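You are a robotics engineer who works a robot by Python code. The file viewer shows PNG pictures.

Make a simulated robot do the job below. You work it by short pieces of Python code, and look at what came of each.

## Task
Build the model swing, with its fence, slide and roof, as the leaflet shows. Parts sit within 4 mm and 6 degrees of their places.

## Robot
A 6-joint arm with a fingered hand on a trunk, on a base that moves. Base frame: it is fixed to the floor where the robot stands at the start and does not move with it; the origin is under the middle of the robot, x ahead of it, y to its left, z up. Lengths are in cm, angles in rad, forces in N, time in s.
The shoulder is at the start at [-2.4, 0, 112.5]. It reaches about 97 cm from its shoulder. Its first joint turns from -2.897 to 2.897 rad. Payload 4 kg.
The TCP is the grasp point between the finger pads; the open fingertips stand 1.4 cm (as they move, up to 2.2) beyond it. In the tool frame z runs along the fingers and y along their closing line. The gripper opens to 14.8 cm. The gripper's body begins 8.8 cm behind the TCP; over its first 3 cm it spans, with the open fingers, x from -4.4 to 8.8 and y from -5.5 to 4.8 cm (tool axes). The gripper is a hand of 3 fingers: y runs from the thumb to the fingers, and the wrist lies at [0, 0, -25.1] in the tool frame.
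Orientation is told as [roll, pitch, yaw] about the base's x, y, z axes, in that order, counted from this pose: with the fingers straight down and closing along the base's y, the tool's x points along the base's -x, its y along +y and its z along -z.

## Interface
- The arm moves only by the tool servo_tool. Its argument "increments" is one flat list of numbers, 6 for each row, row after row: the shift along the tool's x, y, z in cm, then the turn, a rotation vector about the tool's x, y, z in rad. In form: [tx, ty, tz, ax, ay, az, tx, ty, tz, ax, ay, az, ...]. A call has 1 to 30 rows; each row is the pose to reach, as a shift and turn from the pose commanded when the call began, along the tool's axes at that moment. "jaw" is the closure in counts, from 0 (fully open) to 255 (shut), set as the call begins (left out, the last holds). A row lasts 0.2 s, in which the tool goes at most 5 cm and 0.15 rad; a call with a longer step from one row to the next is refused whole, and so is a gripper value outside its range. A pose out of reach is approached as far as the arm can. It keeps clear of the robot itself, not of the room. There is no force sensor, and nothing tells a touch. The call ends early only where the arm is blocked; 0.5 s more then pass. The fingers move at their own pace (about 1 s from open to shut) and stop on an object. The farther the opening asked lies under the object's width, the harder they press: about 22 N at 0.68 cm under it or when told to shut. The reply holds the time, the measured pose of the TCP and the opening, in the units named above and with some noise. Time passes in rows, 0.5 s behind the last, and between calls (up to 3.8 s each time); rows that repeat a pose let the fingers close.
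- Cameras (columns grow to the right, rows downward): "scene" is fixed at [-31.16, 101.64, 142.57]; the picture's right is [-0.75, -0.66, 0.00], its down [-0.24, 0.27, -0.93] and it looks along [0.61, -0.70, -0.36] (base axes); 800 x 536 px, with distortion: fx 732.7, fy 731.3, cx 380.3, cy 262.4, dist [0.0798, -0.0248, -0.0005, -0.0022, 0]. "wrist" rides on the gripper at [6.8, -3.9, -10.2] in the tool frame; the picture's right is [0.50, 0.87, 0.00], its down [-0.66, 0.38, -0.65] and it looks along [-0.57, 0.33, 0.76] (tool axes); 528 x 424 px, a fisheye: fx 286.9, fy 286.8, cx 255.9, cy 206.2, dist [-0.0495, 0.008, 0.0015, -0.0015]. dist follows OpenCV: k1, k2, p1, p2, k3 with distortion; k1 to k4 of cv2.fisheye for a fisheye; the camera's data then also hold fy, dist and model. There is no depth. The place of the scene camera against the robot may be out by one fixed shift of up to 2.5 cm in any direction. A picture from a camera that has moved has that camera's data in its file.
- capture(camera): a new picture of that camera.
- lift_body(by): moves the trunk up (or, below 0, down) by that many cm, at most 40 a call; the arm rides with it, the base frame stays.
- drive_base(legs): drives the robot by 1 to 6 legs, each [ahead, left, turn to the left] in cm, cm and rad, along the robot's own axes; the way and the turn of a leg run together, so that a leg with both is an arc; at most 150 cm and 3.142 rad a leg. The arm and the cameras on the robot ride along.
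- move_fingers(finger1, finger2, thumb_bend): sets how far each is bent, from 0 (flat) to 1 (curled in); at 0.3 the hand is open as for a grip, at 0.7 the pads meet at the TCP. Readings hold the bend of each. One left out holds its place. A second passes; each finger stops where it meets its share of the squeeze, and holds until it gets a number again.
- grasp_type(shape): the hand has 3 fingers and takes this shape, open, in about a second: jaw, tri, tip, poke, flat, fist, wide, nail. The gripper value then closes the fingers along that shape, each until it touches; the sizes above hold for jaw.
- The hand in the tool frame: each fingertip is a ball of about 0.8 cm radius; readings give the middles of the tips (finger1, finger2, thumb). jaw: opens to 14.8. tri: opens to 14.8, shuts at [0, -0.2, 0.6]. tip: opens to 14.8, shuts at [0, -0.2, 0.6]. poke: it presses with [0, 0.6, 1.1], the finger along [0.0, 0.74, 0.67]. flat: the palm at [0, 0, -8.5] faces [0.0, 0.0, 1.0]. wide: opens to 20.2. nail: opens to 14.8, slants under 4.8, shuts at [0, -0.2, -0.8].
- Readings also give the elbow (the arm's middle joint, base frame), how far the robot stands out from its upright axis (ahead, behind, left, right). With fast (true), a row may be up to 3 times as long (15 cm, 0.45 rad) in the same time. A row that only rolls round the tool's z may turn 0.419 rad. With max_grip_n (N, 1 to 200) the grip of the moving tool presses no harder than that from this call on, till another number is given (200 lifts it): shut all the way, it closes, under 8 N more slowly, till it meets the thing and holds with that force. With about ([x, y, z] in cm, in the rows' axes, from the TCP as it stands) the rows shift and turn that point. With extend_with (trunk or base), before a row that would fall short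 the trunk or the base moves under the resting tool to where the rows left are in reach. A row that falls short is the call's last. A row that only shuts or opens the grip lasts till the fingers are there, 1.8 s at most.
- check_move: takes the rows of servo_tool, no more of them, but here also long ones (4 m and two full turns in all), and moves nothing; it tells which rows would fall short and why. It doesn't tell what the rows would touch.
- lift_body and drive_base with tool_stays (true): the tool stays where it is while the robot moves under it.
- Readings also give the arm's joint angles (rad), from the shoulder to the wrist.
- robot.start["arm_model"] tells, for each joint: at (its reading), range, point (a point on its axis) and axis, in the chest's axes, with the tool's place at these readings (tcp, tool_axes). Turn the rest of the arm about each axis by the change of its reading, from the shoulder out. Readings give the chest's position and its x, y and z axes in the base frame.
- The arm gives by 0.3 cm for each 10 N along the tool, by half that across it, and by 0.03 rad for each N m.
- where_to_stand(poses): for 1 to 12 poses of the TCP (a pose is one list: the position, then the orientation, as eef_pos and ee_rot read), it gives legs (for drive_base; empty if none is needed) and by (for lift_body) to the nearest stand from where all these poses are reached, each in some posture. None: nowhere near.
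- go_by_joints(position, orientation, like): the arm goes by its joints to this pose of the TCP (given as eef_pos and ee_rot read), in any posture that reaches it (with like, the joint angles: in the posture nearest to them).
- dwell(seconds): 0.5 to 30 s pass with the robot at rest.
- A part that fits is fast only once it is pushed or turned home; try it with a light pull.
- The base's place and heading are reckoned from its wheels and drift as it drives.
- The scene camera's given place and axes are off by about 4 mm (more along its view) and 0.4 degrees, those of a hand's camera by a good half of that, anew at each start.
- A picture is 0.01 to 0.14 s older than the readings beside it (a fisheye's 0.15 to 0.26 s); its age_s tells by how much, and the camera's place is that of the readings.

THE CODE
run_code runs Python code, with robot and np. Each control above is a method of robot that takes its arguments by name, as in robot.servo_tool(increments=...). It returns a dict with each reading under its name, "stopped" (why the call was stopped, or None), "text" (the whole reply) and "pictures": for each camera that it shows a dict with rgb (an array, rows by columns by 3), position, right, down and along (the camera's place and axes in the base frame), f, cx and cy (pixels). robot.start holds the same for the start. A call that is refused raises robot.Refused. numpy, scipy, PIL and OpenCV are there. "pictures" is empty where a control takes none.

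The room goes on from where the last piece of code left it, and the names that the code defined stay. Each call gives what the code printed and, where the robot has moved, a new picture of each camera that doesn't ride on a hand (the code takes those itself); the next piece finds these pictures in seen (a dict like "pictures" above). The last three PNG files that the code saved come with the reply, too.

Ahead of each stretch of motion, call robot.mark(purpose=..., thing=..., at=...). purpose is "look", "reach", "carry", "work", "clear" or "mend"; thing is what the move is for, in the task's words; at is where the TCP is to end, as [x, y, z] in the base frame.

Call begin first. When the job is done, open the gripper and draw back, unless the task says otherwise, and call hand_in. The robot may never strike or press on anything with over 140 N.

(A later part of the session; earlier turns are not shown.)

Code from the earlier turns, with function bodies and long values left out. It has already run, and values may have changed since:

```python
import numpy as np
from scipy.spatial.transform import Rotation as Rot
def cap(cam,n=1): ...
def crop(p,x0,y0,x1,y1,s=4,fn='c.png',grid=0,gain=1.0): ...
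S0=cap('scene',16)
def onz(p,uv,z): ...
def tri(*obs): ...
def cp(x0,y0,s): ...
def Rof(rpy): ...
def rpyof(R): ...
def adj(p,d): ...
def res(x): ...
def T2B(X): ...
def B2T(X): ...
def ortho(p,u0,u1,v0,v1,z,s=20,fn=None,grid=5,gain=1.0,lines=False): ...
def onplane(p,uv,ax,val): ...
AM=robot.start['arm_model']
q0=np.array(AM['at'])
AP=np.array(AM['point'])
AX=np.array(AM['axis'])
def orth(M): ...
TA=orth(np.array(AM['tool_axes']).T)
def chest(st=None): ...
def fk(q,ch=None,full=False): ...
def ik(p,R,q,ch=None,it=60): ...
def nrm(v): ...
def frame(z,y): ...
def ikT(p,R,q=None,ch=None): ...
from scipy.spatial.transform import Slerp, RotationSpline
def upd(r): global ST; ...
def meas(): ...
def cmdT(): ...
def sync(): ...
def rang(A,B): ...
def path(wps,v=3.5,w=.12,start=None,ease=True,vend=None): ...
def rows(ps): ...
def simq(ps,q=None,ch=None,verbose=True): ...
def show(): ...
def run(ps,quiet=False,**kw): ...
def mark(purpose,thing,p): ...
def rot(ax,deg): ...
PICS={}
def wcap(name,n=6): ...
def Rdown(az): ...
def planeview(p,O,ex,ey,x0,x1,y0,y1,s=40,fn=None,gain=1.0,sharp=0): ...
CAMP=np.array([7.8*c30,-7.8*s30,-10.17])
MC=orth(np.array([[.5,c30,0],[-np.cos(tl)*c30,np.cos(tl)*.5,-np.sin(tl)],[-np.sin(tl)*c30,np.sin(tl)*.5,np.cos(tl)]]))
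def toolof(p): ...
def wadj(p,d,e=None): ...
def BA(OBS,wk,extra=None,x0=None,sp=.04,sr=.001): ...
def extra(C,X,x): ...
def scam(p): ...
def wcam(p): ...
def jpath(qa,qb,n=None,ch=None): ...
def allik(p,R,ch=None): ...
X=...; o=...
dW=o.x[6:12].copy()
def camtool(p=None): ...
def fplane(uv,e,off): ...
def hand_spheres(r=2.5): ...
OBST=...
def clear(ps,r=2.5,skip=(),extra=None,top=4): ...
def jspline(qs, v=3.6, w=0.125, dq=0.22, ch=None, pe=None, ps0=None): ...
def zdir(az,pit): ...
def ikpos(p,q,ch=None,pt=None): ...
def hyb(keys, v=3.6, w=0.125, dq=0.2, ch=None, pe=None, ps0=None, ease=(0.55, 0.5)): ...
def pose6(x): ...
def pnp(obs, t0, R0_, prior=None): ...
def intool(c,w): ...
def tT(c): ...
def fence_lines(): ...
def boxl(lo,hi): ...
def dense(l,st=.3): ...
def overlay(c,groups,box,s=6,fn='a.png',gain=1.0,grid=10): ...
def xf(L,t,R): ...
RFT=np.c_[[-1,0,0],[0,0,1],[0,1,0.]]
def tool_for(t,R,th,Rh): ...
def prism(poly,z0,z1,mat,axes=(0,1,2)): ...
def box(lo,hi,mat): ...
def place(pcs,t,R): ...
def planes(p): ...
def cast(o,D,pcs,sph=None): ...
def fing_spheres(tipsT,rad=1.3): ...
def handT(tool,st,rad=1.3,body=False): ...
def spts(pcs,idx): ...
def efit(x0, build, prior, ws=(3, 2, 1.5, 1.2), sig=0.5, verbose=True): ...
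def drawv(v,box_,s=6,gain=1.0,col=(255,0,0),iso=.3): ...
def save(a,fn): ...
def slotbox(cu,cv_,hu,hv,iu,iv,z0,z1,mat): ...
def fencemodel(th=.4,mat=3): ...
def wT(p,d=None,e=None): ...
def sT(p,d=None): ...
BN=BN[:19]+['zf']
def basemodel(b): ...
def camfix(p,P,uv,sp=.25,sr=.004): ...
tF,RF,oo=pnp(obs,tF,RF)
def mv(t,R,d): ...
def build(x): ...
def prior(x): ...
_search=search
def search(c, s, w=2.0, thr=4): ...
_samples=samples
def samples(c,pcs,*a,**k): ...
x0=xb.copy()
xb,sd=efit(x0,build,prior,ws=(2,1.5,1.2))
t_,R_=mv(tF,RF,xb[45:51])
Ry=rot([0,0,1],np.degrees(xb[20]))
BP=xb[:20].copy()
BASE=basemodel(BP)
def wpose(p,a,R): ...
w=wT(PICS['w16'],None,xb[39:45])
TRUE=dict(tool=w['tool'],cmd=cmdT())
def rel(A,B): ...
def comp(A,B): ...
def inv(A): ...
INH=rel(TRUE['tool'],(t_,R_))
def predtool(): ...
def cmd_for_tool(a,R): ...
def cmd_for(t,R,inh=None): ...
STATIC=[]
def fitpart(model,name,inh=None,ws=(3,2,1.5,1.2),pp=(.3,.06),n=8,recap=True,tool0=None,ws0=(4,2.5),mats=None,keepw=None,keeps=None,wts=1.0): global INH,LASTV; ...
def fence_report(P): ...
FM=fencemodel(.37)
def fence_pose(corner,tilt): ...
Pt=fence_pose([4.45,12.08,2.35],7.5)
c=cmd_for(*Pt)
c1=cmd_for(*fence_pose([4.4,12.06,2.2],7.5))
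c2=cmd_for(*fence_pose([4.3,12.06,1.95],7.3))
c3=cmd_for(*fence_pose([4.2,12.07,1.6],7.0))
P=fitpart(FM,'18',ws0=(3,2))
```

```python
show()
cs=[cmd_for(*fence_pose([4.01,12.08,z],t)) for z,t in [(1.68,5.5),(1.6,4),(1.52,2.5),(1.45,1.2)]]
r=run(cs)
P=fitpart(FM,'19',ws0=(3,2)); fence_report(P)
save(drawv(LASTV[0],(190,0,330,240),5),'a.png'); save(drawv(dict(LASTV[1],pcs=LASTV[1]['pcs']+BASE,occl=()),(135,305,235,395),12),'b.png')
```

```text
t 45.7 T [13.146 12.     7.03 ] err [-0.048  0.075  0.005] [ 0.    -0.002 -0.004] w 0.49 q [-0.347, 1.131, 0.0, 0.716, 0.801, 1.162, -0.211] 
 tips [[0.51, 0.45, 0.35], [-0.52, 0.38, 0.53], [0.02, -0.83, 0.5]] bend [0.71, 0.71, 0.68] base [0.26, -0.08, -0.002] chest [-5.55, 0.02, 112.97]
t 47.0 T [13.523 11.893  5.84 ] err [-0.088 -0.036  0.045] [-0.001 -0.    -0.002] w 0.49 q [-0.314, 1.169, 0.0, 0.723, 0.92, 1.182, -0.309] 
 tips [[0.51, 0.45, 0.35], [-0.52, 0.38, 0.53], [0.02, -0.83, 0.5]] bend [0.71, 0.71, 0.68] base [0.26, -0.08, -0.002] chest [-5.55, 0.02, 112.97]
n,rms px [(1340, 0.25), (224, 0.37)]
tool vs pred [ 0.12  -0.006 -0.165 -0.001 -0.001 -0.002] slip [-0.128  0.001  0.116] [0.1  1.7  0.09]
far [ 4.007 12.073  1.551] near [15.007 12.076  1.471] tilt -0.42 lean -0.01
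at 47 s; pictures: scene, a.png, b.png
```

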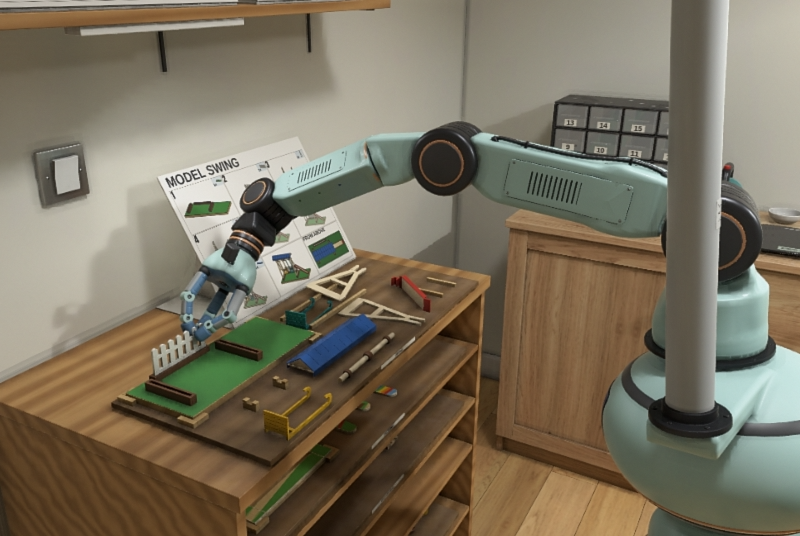

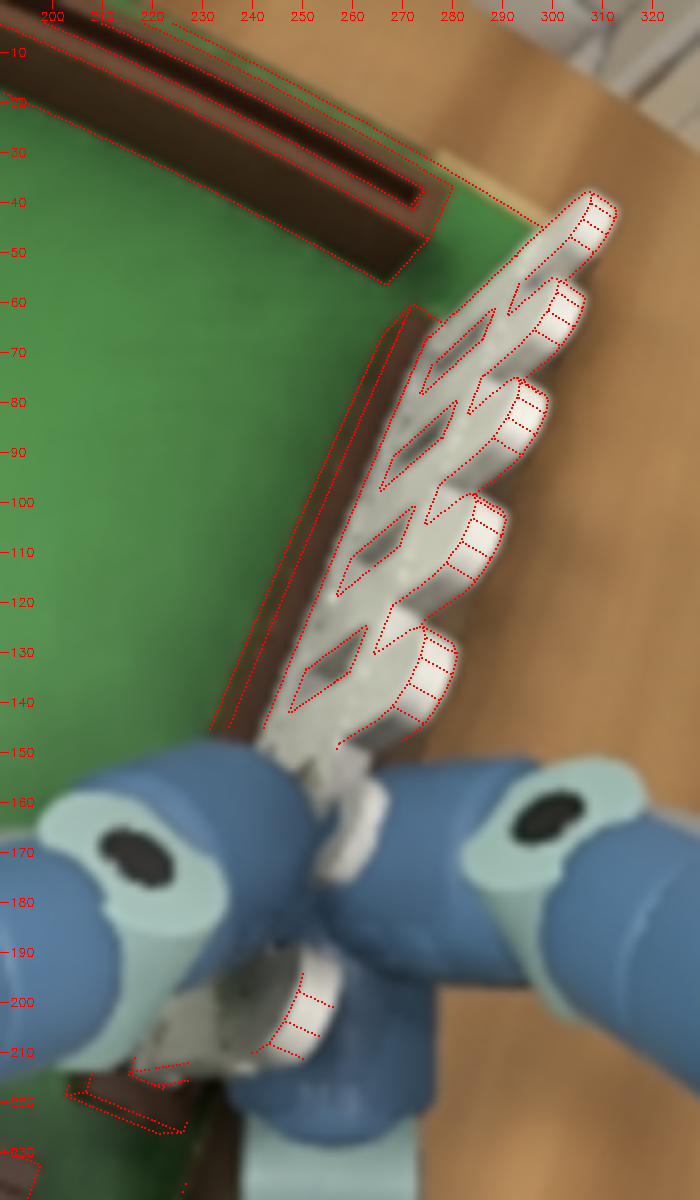

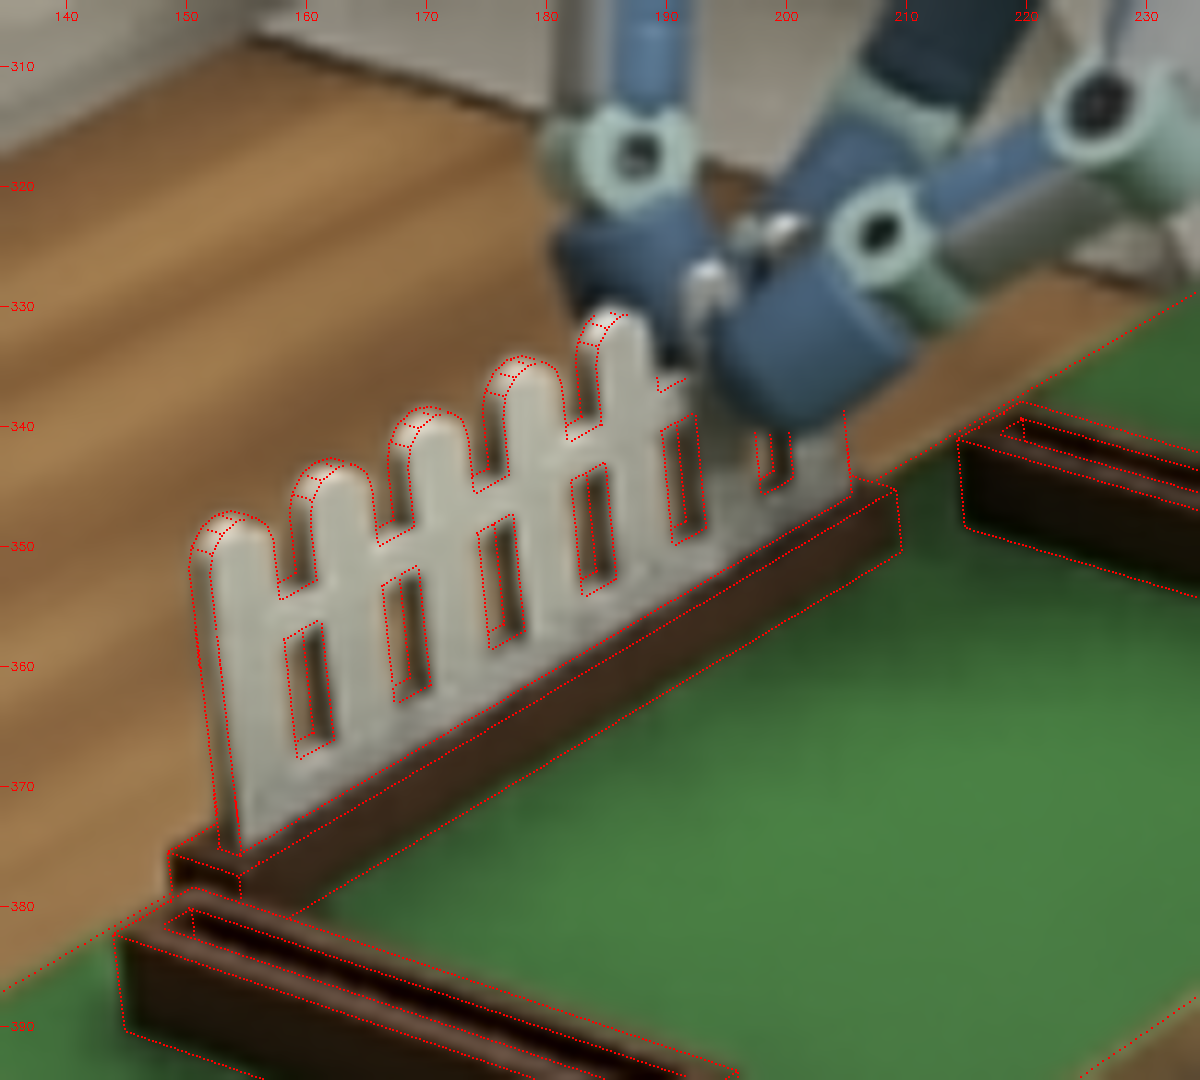

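```python
mark('work','fence',cmd_for(*fence_pose([4.0,12.08,1.0],.3))[0])
cs=[cmd_for(*fence_pose([4.005,12.08,z],t)) for z,t in [(1.3,.3),(1.1,.5),(0.95,.6)]]
r=run(cs)
P=fitpart(FM,'20',ws0=(3,2)); fence_report(P)
save(drawv(dict(LASTV[1],pcs=LASTV[1]['pcs']+BASE,occl=()),(135,305,235,395),12),'b.png')
```

```text
t 47.8 T [13.464 11.905  5.4  ] err [-0.069 -0.028  0.033] [ 0.003  0.001 -0.004] w 0.5 q [-0.319, 1.169, 0.0, 0.723, 0.904, 1.171, -0.3] 
 tips [[0.51, 0.45, 0.35], [-0.48, 0.38, 0.33], [0.02, -0.83, 0.5]] bend [0.71, 0.71, 0.68] base [0.26, -0.08, -0.002] chest [-5.58, -0.01, 112.98]
n,rms px [(1363, 0.26), (221, 0.32)]
tool vs pred [ 0.031 -0.001  0.107 -0.003  0.007  0.001] slip [0.022 0.005 0.054] [ 0.27  0.19 -0.06]
far [ 4.028 12.073  1.197] near [15.028 12.069  1.199] tilt 0.01 lean -0.13
at 48 s; pictures: scene, b.png
```

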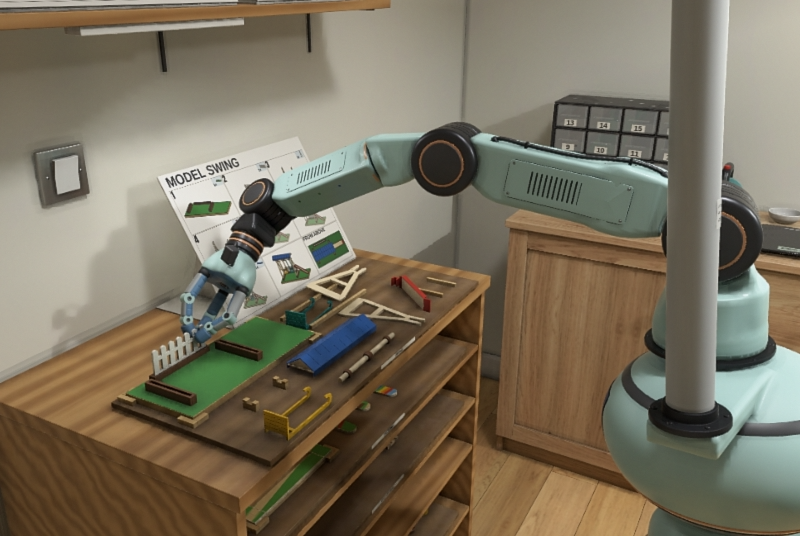

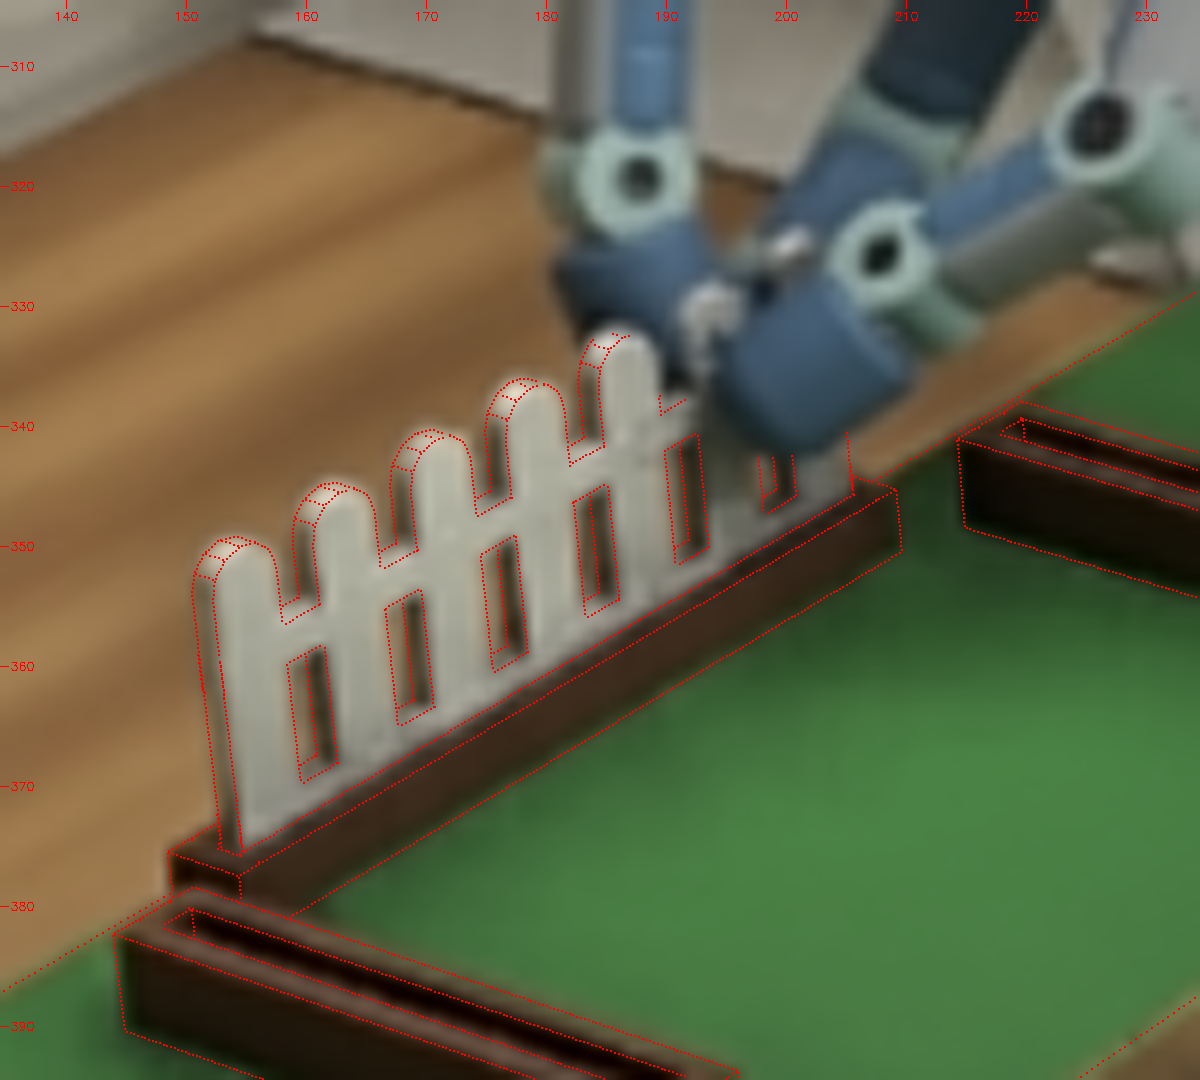

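```python
PFENCE=P; STATIC[:]=place(FM,*P); OBST['fence']=([3.9,11.8,1],[15.1,12.3,6.2]); OBST['slotF']=([3.5,11.4,0],[15.5,12.7,2.15])
AP0=np.array([.5,4.0,1.65,2.98,11.8,1.25,.22,12.6,.5,15.4,5.6,6.65])
def aframe(a=None,mat=4):
    th,hb,yb,xi,yn,xn,xni,yf,xf_,yt,c0,c1=AP if a is None else a; h=th/2
    P=[prism([[-hb+.1,0],[hb-.1,0],[hb,.15],[hb,yb],[-hb,yb],[-hb,.15]],-h,h,mat),box([-xn,yn,-h],[xn,yf,h],mat)]
    xin=lambda y:xi+(xni-xi)*(y-yb)/(yn-yb)
    P.append(prism([[-xin(c0)-.3,c0],[xin(c0)+.3,c0],[xin(c1)+.3,c1],[-xin(c1)-.3,c1]],-h,h,mat))
    for s in (1,-1):
        P.append(prism([[s*xi,yb],[s*hb,yb],[s*xn,yn],[s*xni,yn]],-h,h,mat))
        P.append(prism([[s*xf_,yf],[s*xn,yf],[s*xn,yt-.35],[s*(xn-.17),yt],[s*(xn-.45),yt],[s*xf_,yt-.8]],-h,h,mat))
    return P
ARMP=AP.copy()
def fk(q,ch=None,full=False):
    Rc,pc=ch or chest(); R=Rc.copy(); t=pc.copy(); pts=[]; axs=[]
    for i in range(7):
        pts.append(R@ARMP[i]+t); axs.append(R@AX[i])
        if i==2: continue
        Ri=Rot.from_rotvec(AX[i]*(q[i]-q0[i])).as_matrix()
        t=t+R@(ARMP[i]-Ri@ARMP[i]); R=R@Ri
    p=R@np.array(AM['tcp'])+t
    return (p,R@TA,np.array(pts),np.array(axs)) if full else (p,R@TA)
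AP=AP0.copy()
def kabsch(A,B):
    A=np.array(A,float); B=np.array(B,float); U,_,Vt=np.linalg.svd((B-B.mean(0)).T@(A-A.mean(0))); R=U@np.diag([1,1,np.linalg.det(U@Vt)])@Vt
    return B.mean(0)-R@A.mean(0),R
XT={k:B2T(v) for k,v in X.items()}
PA2=kabsch([[2.98,1.65,.25],[-2.98,1.65,.25],[1.87,5.6,.25],[-1.87,5.6,.25],[1.6,6.65,.25],[-1.6,6.65,.25],[.5,12.6,.25]],[XT[k] for k in ['a2a','a2b','a2c','a2d','a2e','a2f','a2g']])
PA1=kabsch([[-1.87,5.6,.25],[1.87,5.6,.25],[-2.98,1.65,.25],[2.98,1.65,.25]],[XT[k] for k in ['a1a','a1b','a1c','a1d']])
print(PA1,PA2)
wk2=['w0','w1','w2','w3','w4']; E0=np.array([xb[27:33],xb[33:39],o.x[24:30],o.x[30:36],o.x[36:42]])
def buildA(x):
    M=aframe(x[:12]); F=place(M,*mv(*PA1,x[12:18]))+place(M,*mv(*PA2,x[18:24])); V=[]
    for i,k in enumerate(wk2):
        w=wT(PICS[k],None,E0[i]+x[24+6*i:30+6*i]); V.append(dict(cam=w,pcs=F,sph=handT(w['tool'],PICS[k]['st']),iso=1.3))
    V.append(dict(cam=sT(S0),pcs=F,iso=1.1,occl=[box([18,-7.5,0],[37.7,-1.5,3.2],9)]))
    return V
prA=lambda x:np.r_[(x[:12]-AP0)/.2,(x[12:24].reshape(2,6)/[.3,.3,.3,.03,.03,.03]).ravel(),x[15:17]/.001,(x[24:].reshape(5,6)/([[.01]*3+[.0003]*3]*2+[[.1]*3+[.003]*3]*3)).ravel()]
x0=np.r_[AP0,np.zeros(42)]; x0[15:17]=0
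PA1=(PA1[0],rot([0,0,1],np.degrees(np.arctan2(PA1[1][1,0],PA1[1][0,0]))))
xa,sd=efit(x0,buildA,prA,ws=(3,2,1.5)); print(xa[:12]); print(xa[24:].reshape(5,6))
AP=xa[:12].copy(); PA1=mv(*PA1,xa[12:18]); PA2=mv(*PA2,xa[18:24]); print(PA1,PA2)
V=buildA(xa); save(drawv(V[2],(120,5,380,135),6),'a.png'); save(drawv(V[5],(300,255,440,335),11),'b.png'); save(drawv(V[0],(90,80,150,215),10),'c.png')
```

```text
(array([43.244,  2.054,  0.392]), array([[-0.999,  0.052,  0.   ],
       [-0.052, -0.999, -0.002],
       [ 0.   , -0.002,  1.   ]])) (array([44.648,  8.708,  1.148]), array([[ 0.039,  0.999,  0.008],
       [-0.982,  0.04 , -0.186],
       [-0.186, -0.   ,  0.983]]))
n,rms px [(243, 0.2), (449, 0.31), (1045, 0.21), (445, 0.19), (234, 0.14), (487, 0.22)]
[ 0.012  4.024  1.799  2.97  11.973  1.222  0.175 12.803  0.423 15.618  5.764  6.82 ]
[[-0.006  0.002 -0.004  0.     0.    -0.   ]
 [ 0.006 -0.001  0.006 -0.    -0.     0.   ]
 [ 0.07   0.071 -0.113 -0.001 -0.001 -0.   ]
 [ 0.06   0.03  -0.132 -0.002 -0.003  0.002]
 [-0.033  0.044  0.048  0.     0.     0.001]]
(array([43.236,  2.29 ,  0.44 ]), array([[-0.999,  0.051, -0.   ],
       [-0.051, -0.999,  0.   ],
       [-0.   ,  0.   ,  1.   ]])) (array([44.419,  8.851,  1.094]), array([[ 0.025,  1.   , -0.012],
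       [-0.981,  0.022, -0.194],
       [-0.193,  0.017,  0.981]]))
at 48 s; pictures: a.png, b.png, c.png
```

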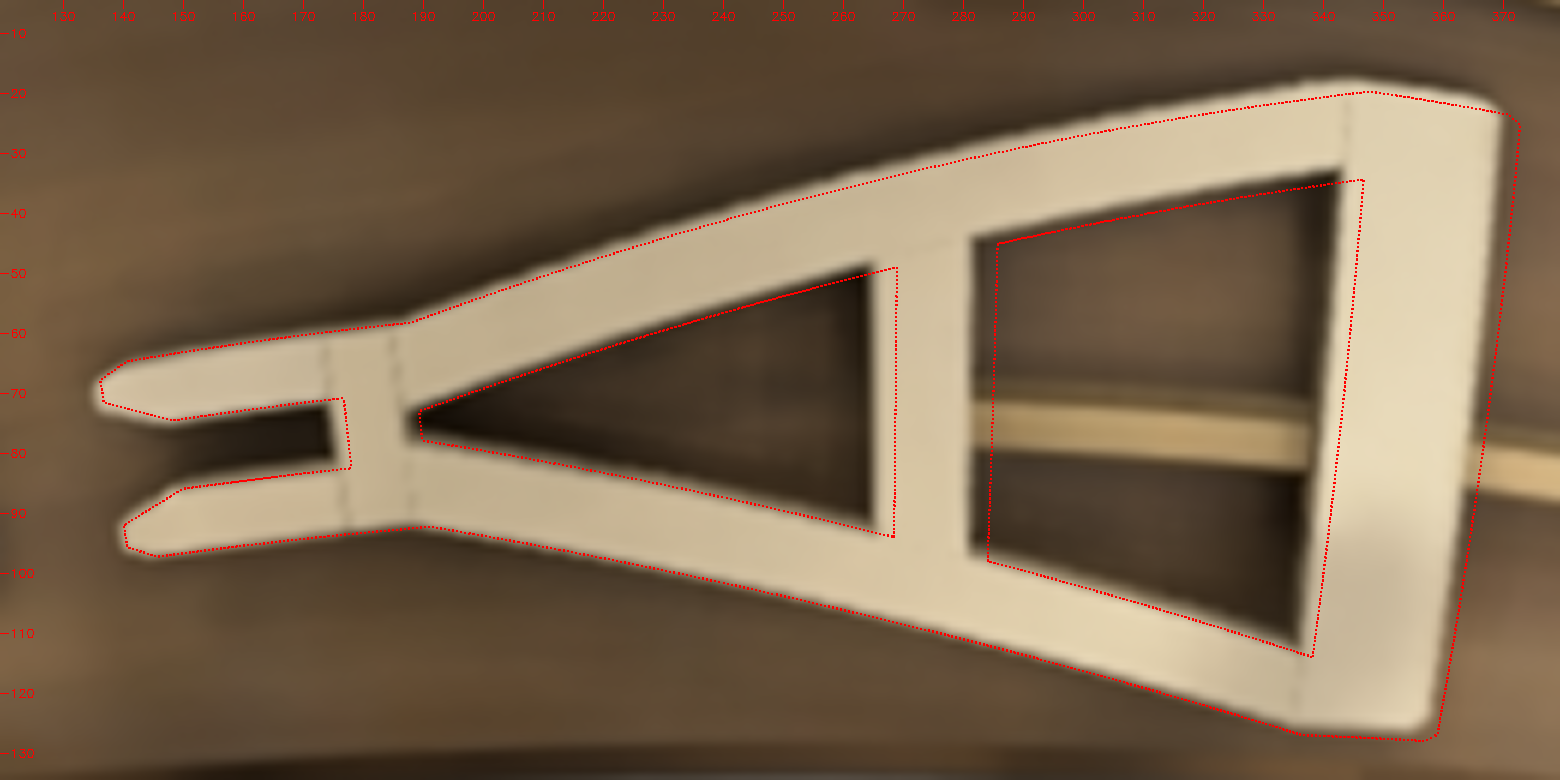

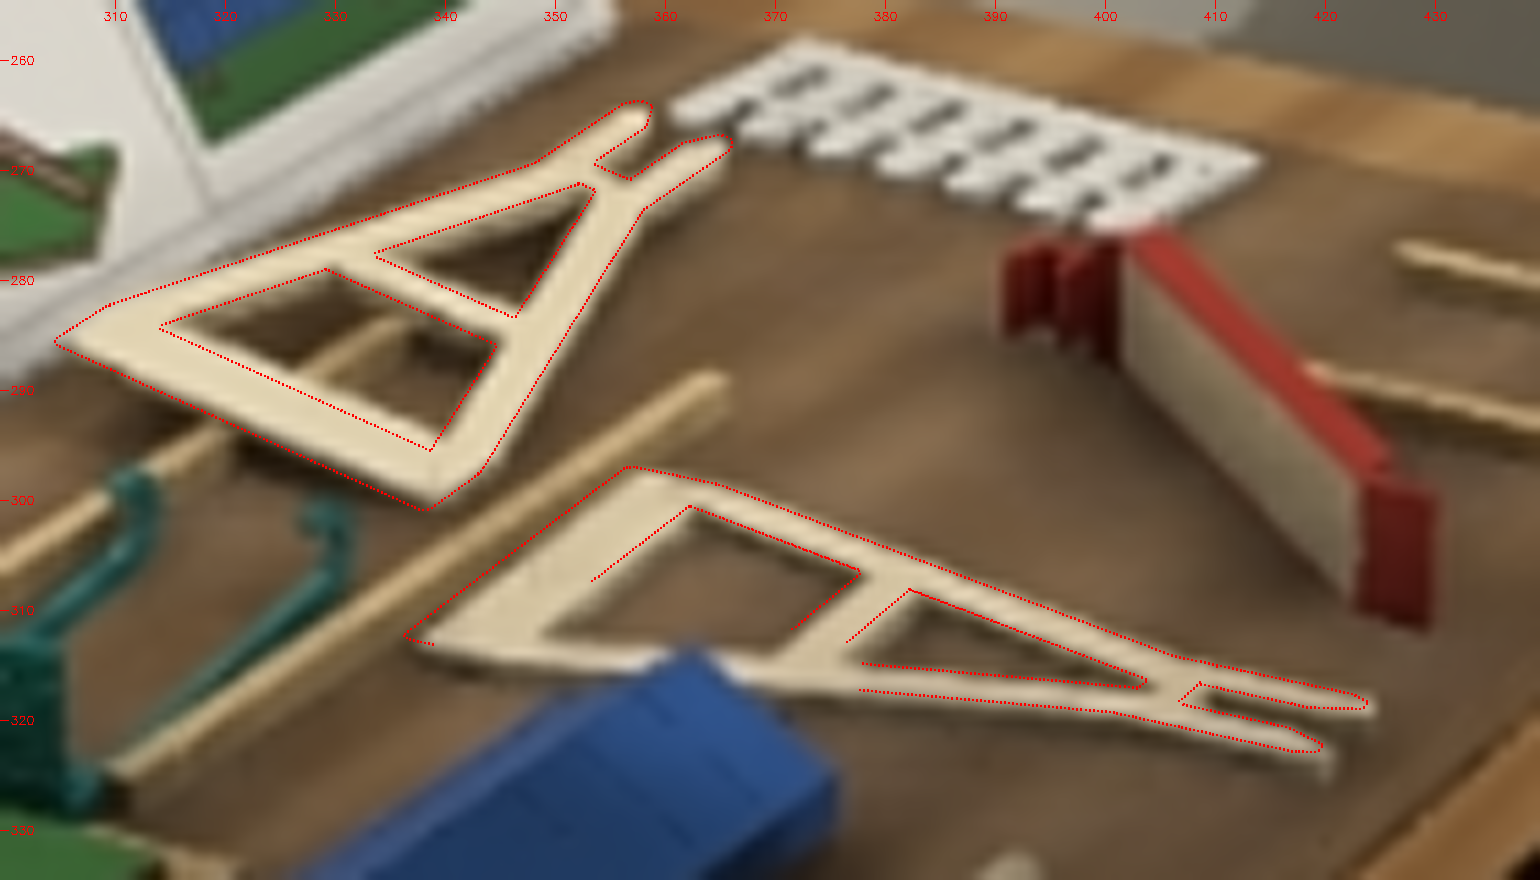

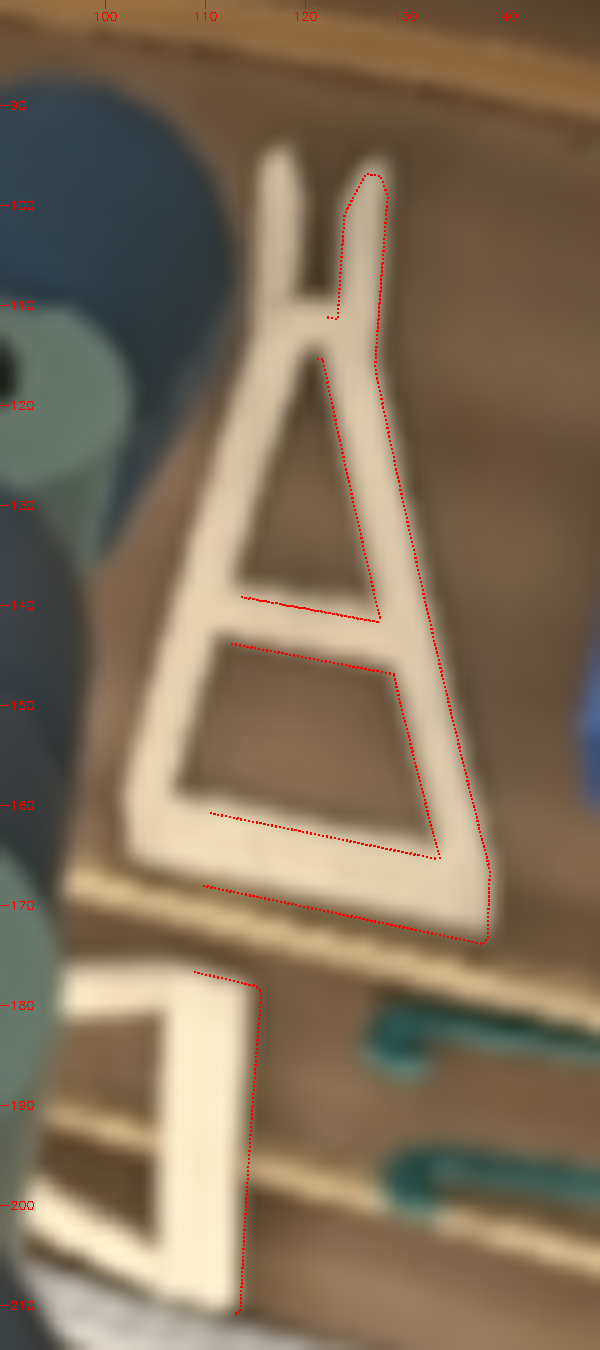

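```python
_samples2=samples
SILONLY={4}
def samples(c,pcs,*a,**k):
    s=_samples2(c,pcs,*a,**k)
    if s is not None and SILONLY:
        m=np.array([p['mat'] for p in pcs])[s['idx'][:,0].astype(int)]; keep=~(np.isin(m,list(SILONLY))&~s['sil']); s={a:b[keep] for a,b in s.items()}
    return s
PA1=(np.array([43.24,2.05,.35]),PA1[1]); PA2=kabsch([[2.98,1.65,.25],[-2.98,1.65,.25],[1.87,5.6,.25],[-1.87,5.6,.25],[1.6,6.65,.25],[-1.6,6.65,.25],[.5,12.6,.25]],[XT[k] for k in ['a2a','a2b','a2c','a2d','a2e','a2f','a2g']])
prA=lambda x:np.r_[(x[0]-.5)/.03,(x[1:12]-AP0[1:])/.15,(x[12:24].reshape(2,6)/[.3,.3,.3,.03,.03,.03]).ravel(),x[15:17]/.001,(x[24:].reshape(5,6)/([[.01]*3+[.0003]*3]*2+[[.1]*3+[.003]*3]*3)).ravel()]
xa,sd=efit(np.r_[AP0,np.zeros(42)],buildA,prA,ws=(3,2,1.5)); print(xa[:12]); print(xa[24:].reshape(5,6))
V=buildA(xa); save(drawv(V[2],(120,5,380,135),6),'a.png'); save(drawv(V[5],(300,255,440,335),11),'b.png')
AP=xa[:12].copy(); PA1=mv(*PA1,xa[12:18]); PA2=mv(*PA2,xa[18:24]); print(PA1,PA2)
EW={k:E0[i]+xa[24+6*i:30+6*i] for i,k in enumerate(wk2)}
ortho(wT(PICS['w3'],None,EW['w3']),44,60,-14,2,2.5,60,'c.png',grid=1);
```

```text
n,rms px [(71, 0.33), (322, 0.5), (579, 0.31), (593, 0.65), (182, 0.15), (273, 0.75)]
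[ 0.47   3.893  1.606  3.082 11.914  1.211  0.161 12.682  0.424 15.487  5.691  6.71 ]
[[-0.002 -0.003 -0.001 -0.     0.    -0.   ]
 [ 0.002  0.003 -0.     0.    -0.     0.   ]
 [ 0.01   0.063 -0.097 -0.001  0.     0.002]
 [ 0.018  0.061 -0.062 -0.003  0.    -0.   ]
 [-0.043  0.056 -0.049 -0.     0.001  0.001]]
(array([43.242,  2.187,  0.401]), array([[-0.998,  0.057,  0.   ],
       [-0.057, -0.998,  0.   ],
       [ 0.   ,  0.   ,  1.   ]])) (array([44.52 ,  8.803,  1.139]), array([[ 0.026,  1.   ,  0.009],
       [-0.981,  0.027, -0.191],
       [-0.191, -0.004,  0.982]]))
at 48 s; pictures: a.png, b.png, c.png
```

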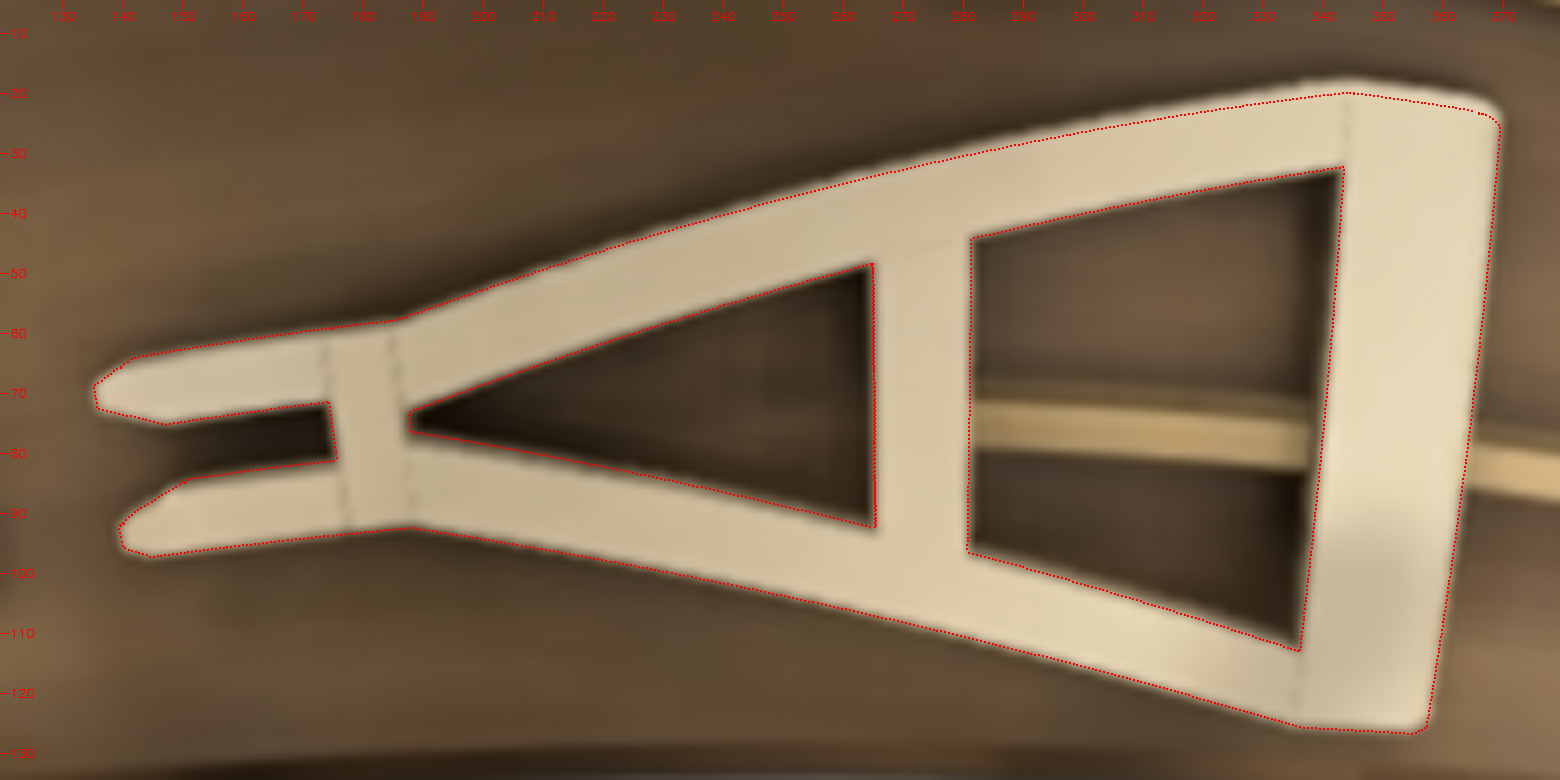

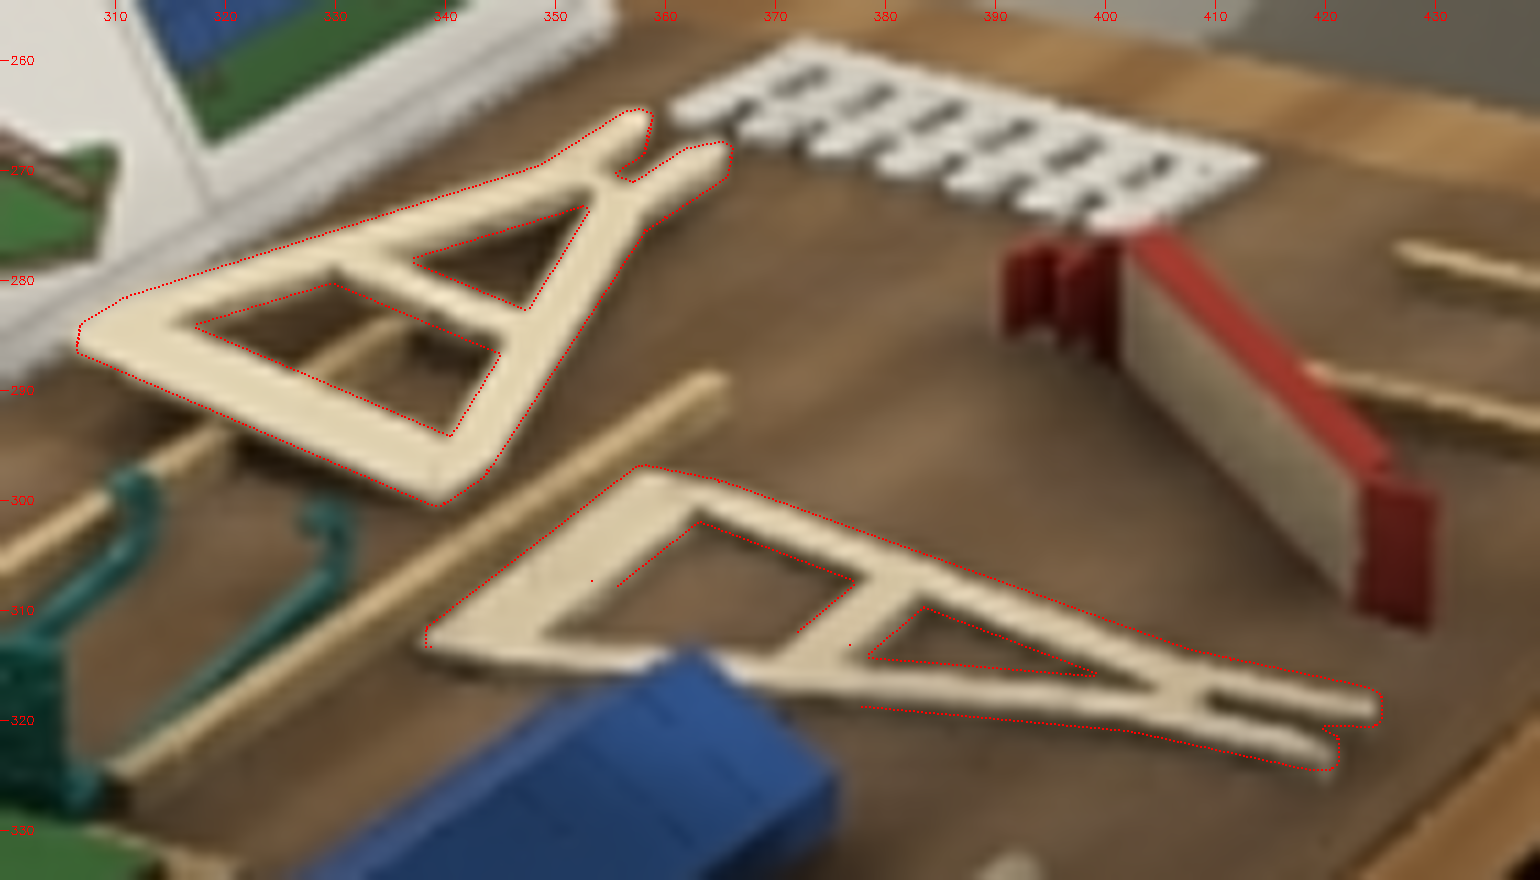

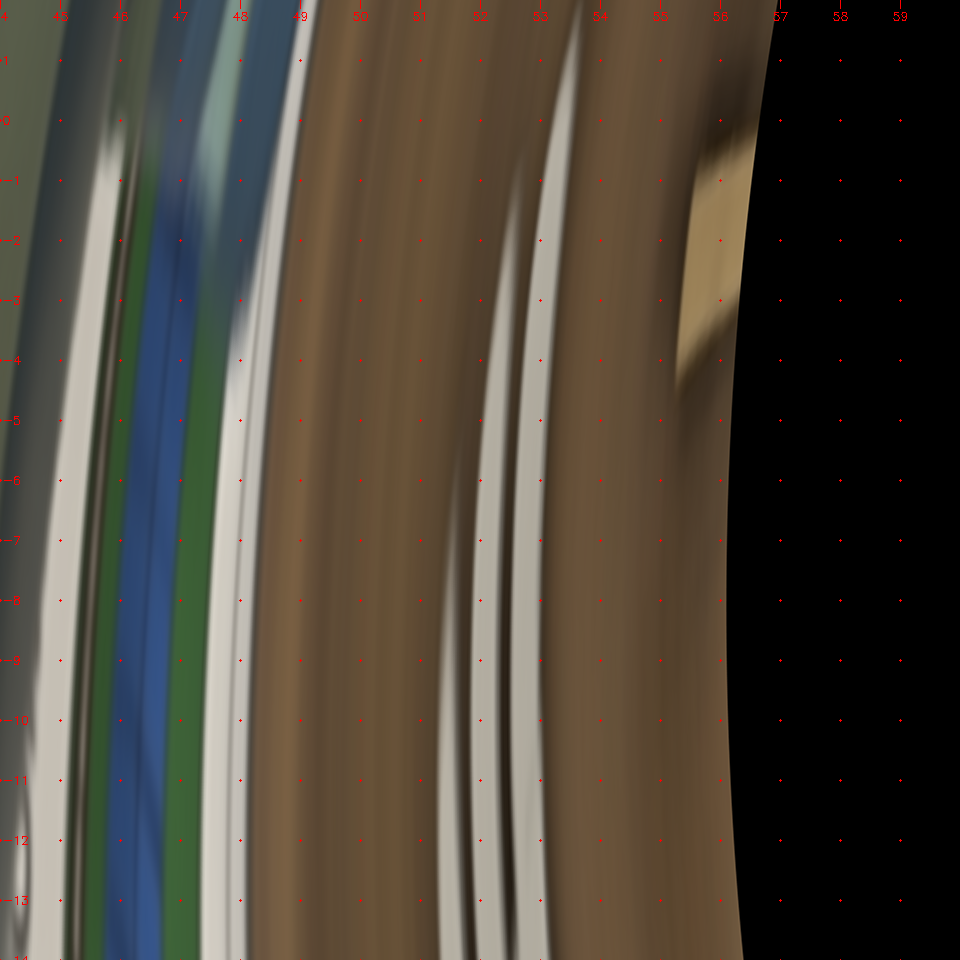

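```python
def samples(c,pcs,*a,**k):
    s=_samples2(c,pcs,*a,**k)
    if s is not None and SILONLY and len(s['idx']) and k.get('iso',1)>.5:
        keep=np.ones(len(s['idx']),bool)
        for i,p in enumerate(pcs):
            if p['mat'] in SILONLY:
                n=len(p['V'])//2; up=(c['position']-p['V'][0])@(p['V'][n]-p['V'][0])>0; m=s['idx'][:,0]==i
                cap_=((s['idx'][:,1]>=n)&(s['idx'][:,2]>=n)) if up else ((s['idx'][:,1]<n)&(s['idx'][:,2]<n))
                keep&=~m|(cap_&s['sil'])
        s={a:b[keep] for a,b in s.items()}
    return s
AP0=np.array([.5,4.0,1.65,3.0,11.85,1.22,.2,12.65,.43,15.45,5.65,6.68])
prA=lambda x:np.r_[(x[0]-.5)/.003,(x[1:12]-AP0[1:])/.15,(x[12:24].reshape(2,6)/[.3,.3,.3,.03,.03,.03]).ravel(),x[15:17]/.001,(x[24:].reshape(5,6)/([[.01]*3+[.0003]*3]*2+[[.1]*3+[.003]*3]*3)).ravel()]
xa,sd=efit(np.r_[AP0,np.zeros(42)],buildA,prA,ws=(3,2,1.5)); print(xa[:12],sd[:12]); print(xa[24:].reshape(5,6))
V=buildA(xa); save(drawv(V[2],(120,5,380,135),6),'a.png'); save(drawv(V[5],(300,255,440,335),11),'b.png')
AP=xa[:12].copy(); PA1=mv(*PA1,xa[12:18]); PA2=mv(*PA2,xa[18:24]); print(PA1,PA2)
EW={k:E0[i]+xa[24+6*i:30+6*i] for i,k in enumerate(wk2)}
def onzT(c,uv,z): return onz(c,np.array(uv,float),z)
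s_=sT(S0); s11=cp(300,255,11)
print('slide foot',[onzT(s_,s11(*u),z) for u,z in [((1362,480),2.5),((1438,493),2.5),((1357,610),.1),((1430,632),.1),((1398,467),2.5)]])
```

```text
n,rms px [(59, 0.27), (161, 0.14), (394, 0.15), (306, 0.12), (154, 0.14), (150, 0.16)]
[ 0.5    3.997  1.725  2.993 11.924  1.213  0.18  12.736  0.423 15.543  5.719  6.768] [0.003 0.021 0.048 0.025 0.055 0.008 0.021 0.034 0.007 0.039 0.017 0.021]
[[-0.004  0.003 -0.004  0.     0.    -0.   ]
 [ 0.003 -0.     0.001 -0.    -0.     0.   ]
 [ 0.059  0.006 -0.099 -0.001 -0.001 -0.   ]
 [ 0.044 -0.002 -0.104 -0.002 -0.001  0.   ]
 [ 0.008  0.002 -0.035 -0.     0.     0.001]]
(array([43.234,  2.248,  0.227]), array([[-0.999,  0.05 ,  0.   ],
       [-0.05 , -0.999,  0.   ],
       [ 0.   ,  0.   ,  1.   ]])) (array([44.534,  8.841,  0.989]), array([[ 0.028,  1.   , -0.   ],
       [-0.982,  0.027, -0.187],
       [-0.186,  0.005,  0.982]]))
slide foot [array([ 49.084, -10.844,   2.5  ]), array([ 49.242, -12.207,   2.5  ]), array([ 48.985, -10.859,   0.1  ]), array([ 48.81 , -12.336,   0.1  ]), array([ 49.882, -11.133,   2.5  ])]
at 48 s; pictures: a.png, b.png
```

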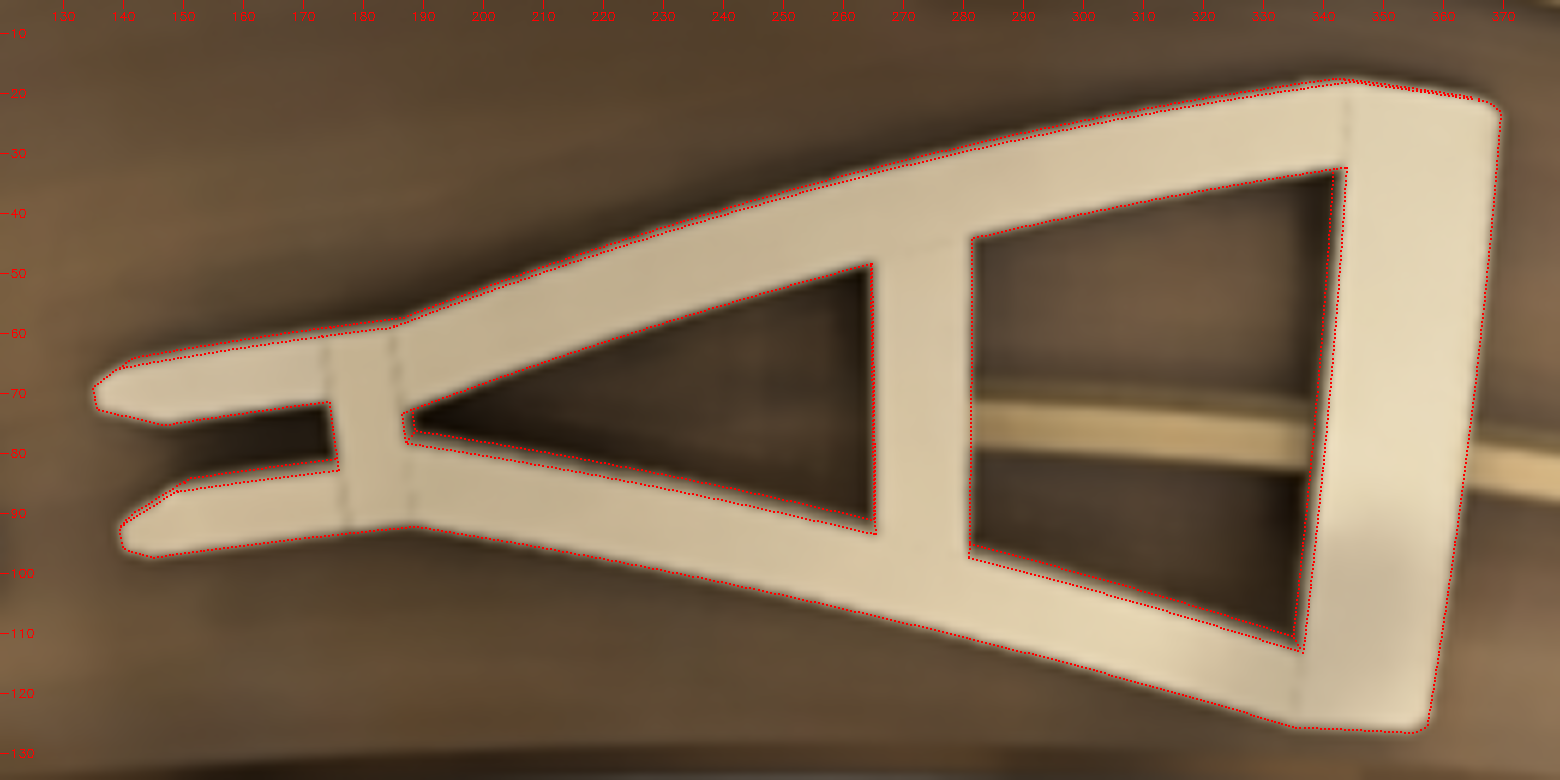

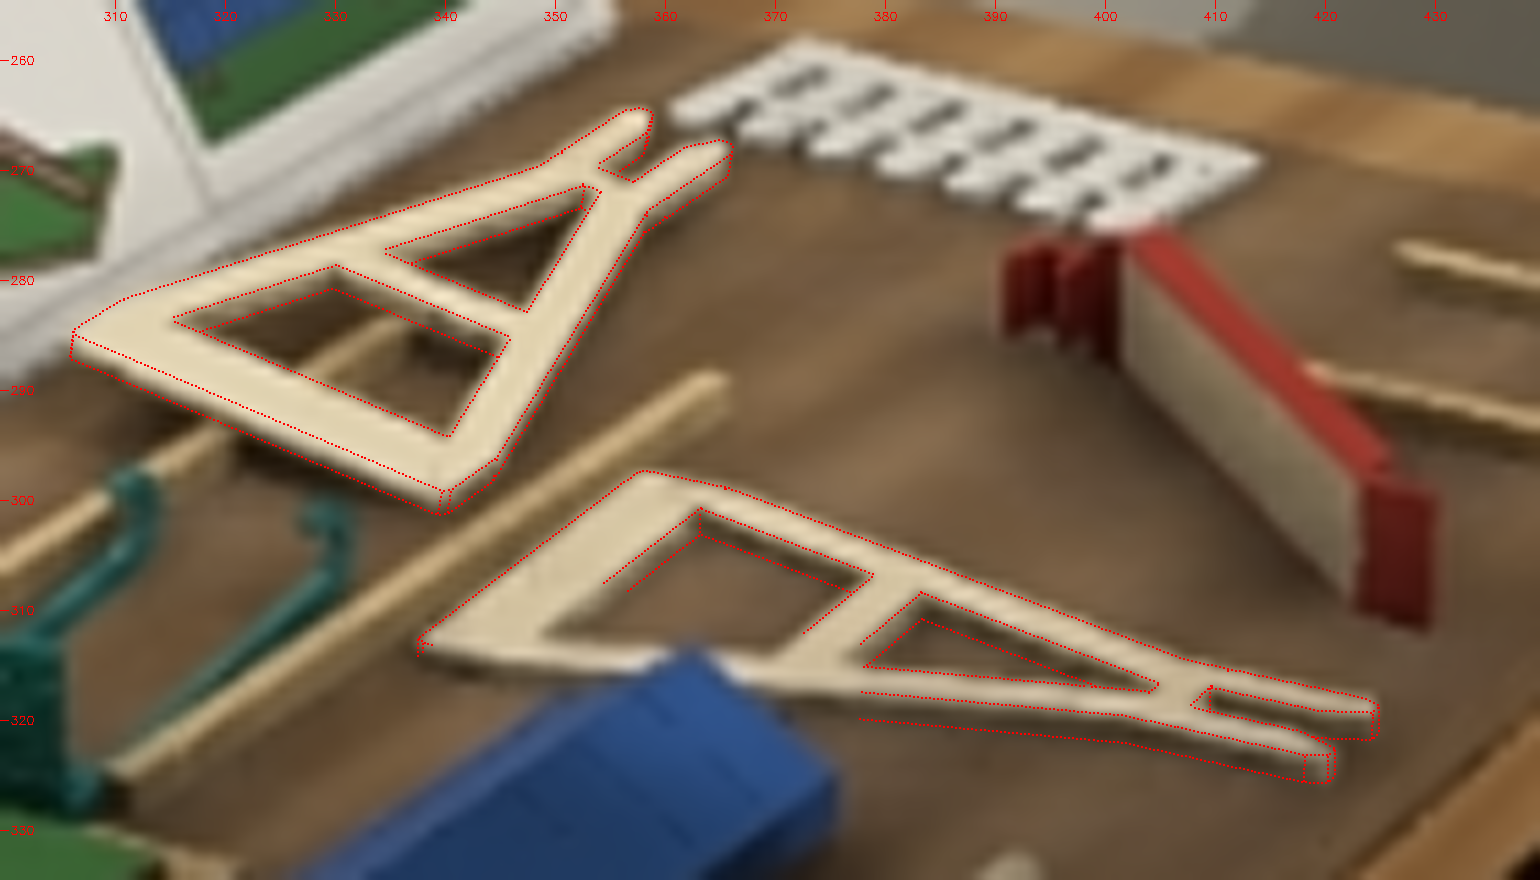

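```python
AM_=aframe(AP)
neck1=PA1[0]+PA1[1]@[0,12.3,0]; print(neck1)
R10=Rdown(62.9); p10=np.r_[neck1[:2],8.0]; q10,e=ikT(p10,R10,[0,.5,0,1.8,0,.7,-1]); print(q10,e)
pc,Rc=cmdT(); zt=Rc[:,2]
OBST['slide']=([48.8,-12.5,0],[57.7,.5,2.6])
ps=[(pc+[0,0,.12],Rc),(pc+[0,0,.15],Rc)]+path([(pc-2.2*zt+[0,0,.6],Rc),(pc-5*zt+[1,-1,3],Rc),([32,-1,13],Slerp([0,1],Rot.from_matrix([Rc,R10]))(.6).as_matrix()),(p10,R10)],start=(pc+[0,0,.15],Rc),v=3.5,w=.125)
simq(ps); print(clear(ps[4:],2.5))
mark('clear','fence',pc-5*zt+[1,-1,3])
r=run(ps[:6],jaw=195,quiet=True) if False else None
```

```text
[ 43.852 -10.036   0.23 ]
[-0.14   0.417  0.     1.886 -0.029  0.707 -0.614] 3.640769106961156e-05
n 16 maxerr 0.00 maxstep [0.026 0.09  0.    0.13  0.101 0.086 0.052] end [-0.14   0.417  0.     1.886 -0.029  0.707 -0.614] min|j6| 0.71
[('roof', (4.24, 10, (2.2, 1.2, 0.9))), ('fence', (4.35, 0, (-2.2, 1.2, 0.9))), ('slide', (4.72, 11, (0.0, -2.5, 0.9))), ('mat', (6.02, 11, (2.2, 1.2, 0.9)))]
at 48 s; pictures: none, as the robot has not moved
```

```python
r=run(ps,jaw=195)
S=cap('scene',8); PICS['s21']=S
save(drawv(dict(cam=sT(S),pcs=BASE+STATIC),(135,305,235,395),10),'b.png')
mark('reach','A-frame',np.r_[neck1[:2],1.0])
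r=upd(robot.grasp_type(shape='nail')); print(r['text'])
p=wcap('w21',8); crop(p,0,0,528,424,3,'a.png',20);
```

```text
t 51.4 T [ 43.82  -10.079   8.13 ] err [-0.032 -0.042  0.13 ] [-0.002  0.001  0.005] w 3.48 q [-0.143, 0.408, 0.0, 1.895, -0.026, 0.707, -0.616] 
 tips [[2.16, 1.22, 0.61], [-2.19, 1.31, 0.6], [-0.07, -2.48, 0.65]] bend [0.61, 0.61, 0.6] base [0.26, -0.08, -0.002] chest [-5.55, 0.01, 112.97]
t: 52.3
eef_pos: [45.0, 6.58, 93.83]
ee_rot: [0.0, 0.0, -0.795]
width: 14.08
shape: nail
bend: [0.3, 0.3, 0.32]
fingertips: [[6.99, 4.08, 0.77], [-6.96, 4.06, 0.72], [0.01, -8.08, 0.61]]
joint angles: [-0.143, 0.408, 0.0, 1.895, -0.028, 0.709, -0.613]
elbow: [20.04, 2.62, 142.69]
trunk travel left (down, up): [-27.5, 4.2]
robot x, y, heading: [0.26, -0.08, -0.002]
stands out: [53.8, 27.8, 33.2, 26.0]
chest position: [-5.56, 0.02, 112.97]
chest axes: [[0.9912, 0.0, -0.1322], [0.0, 1.0, 0.0], [0.1322, 0.0, 0.9912]]
at 52 s; pictures: scene, b.png, a.png
```

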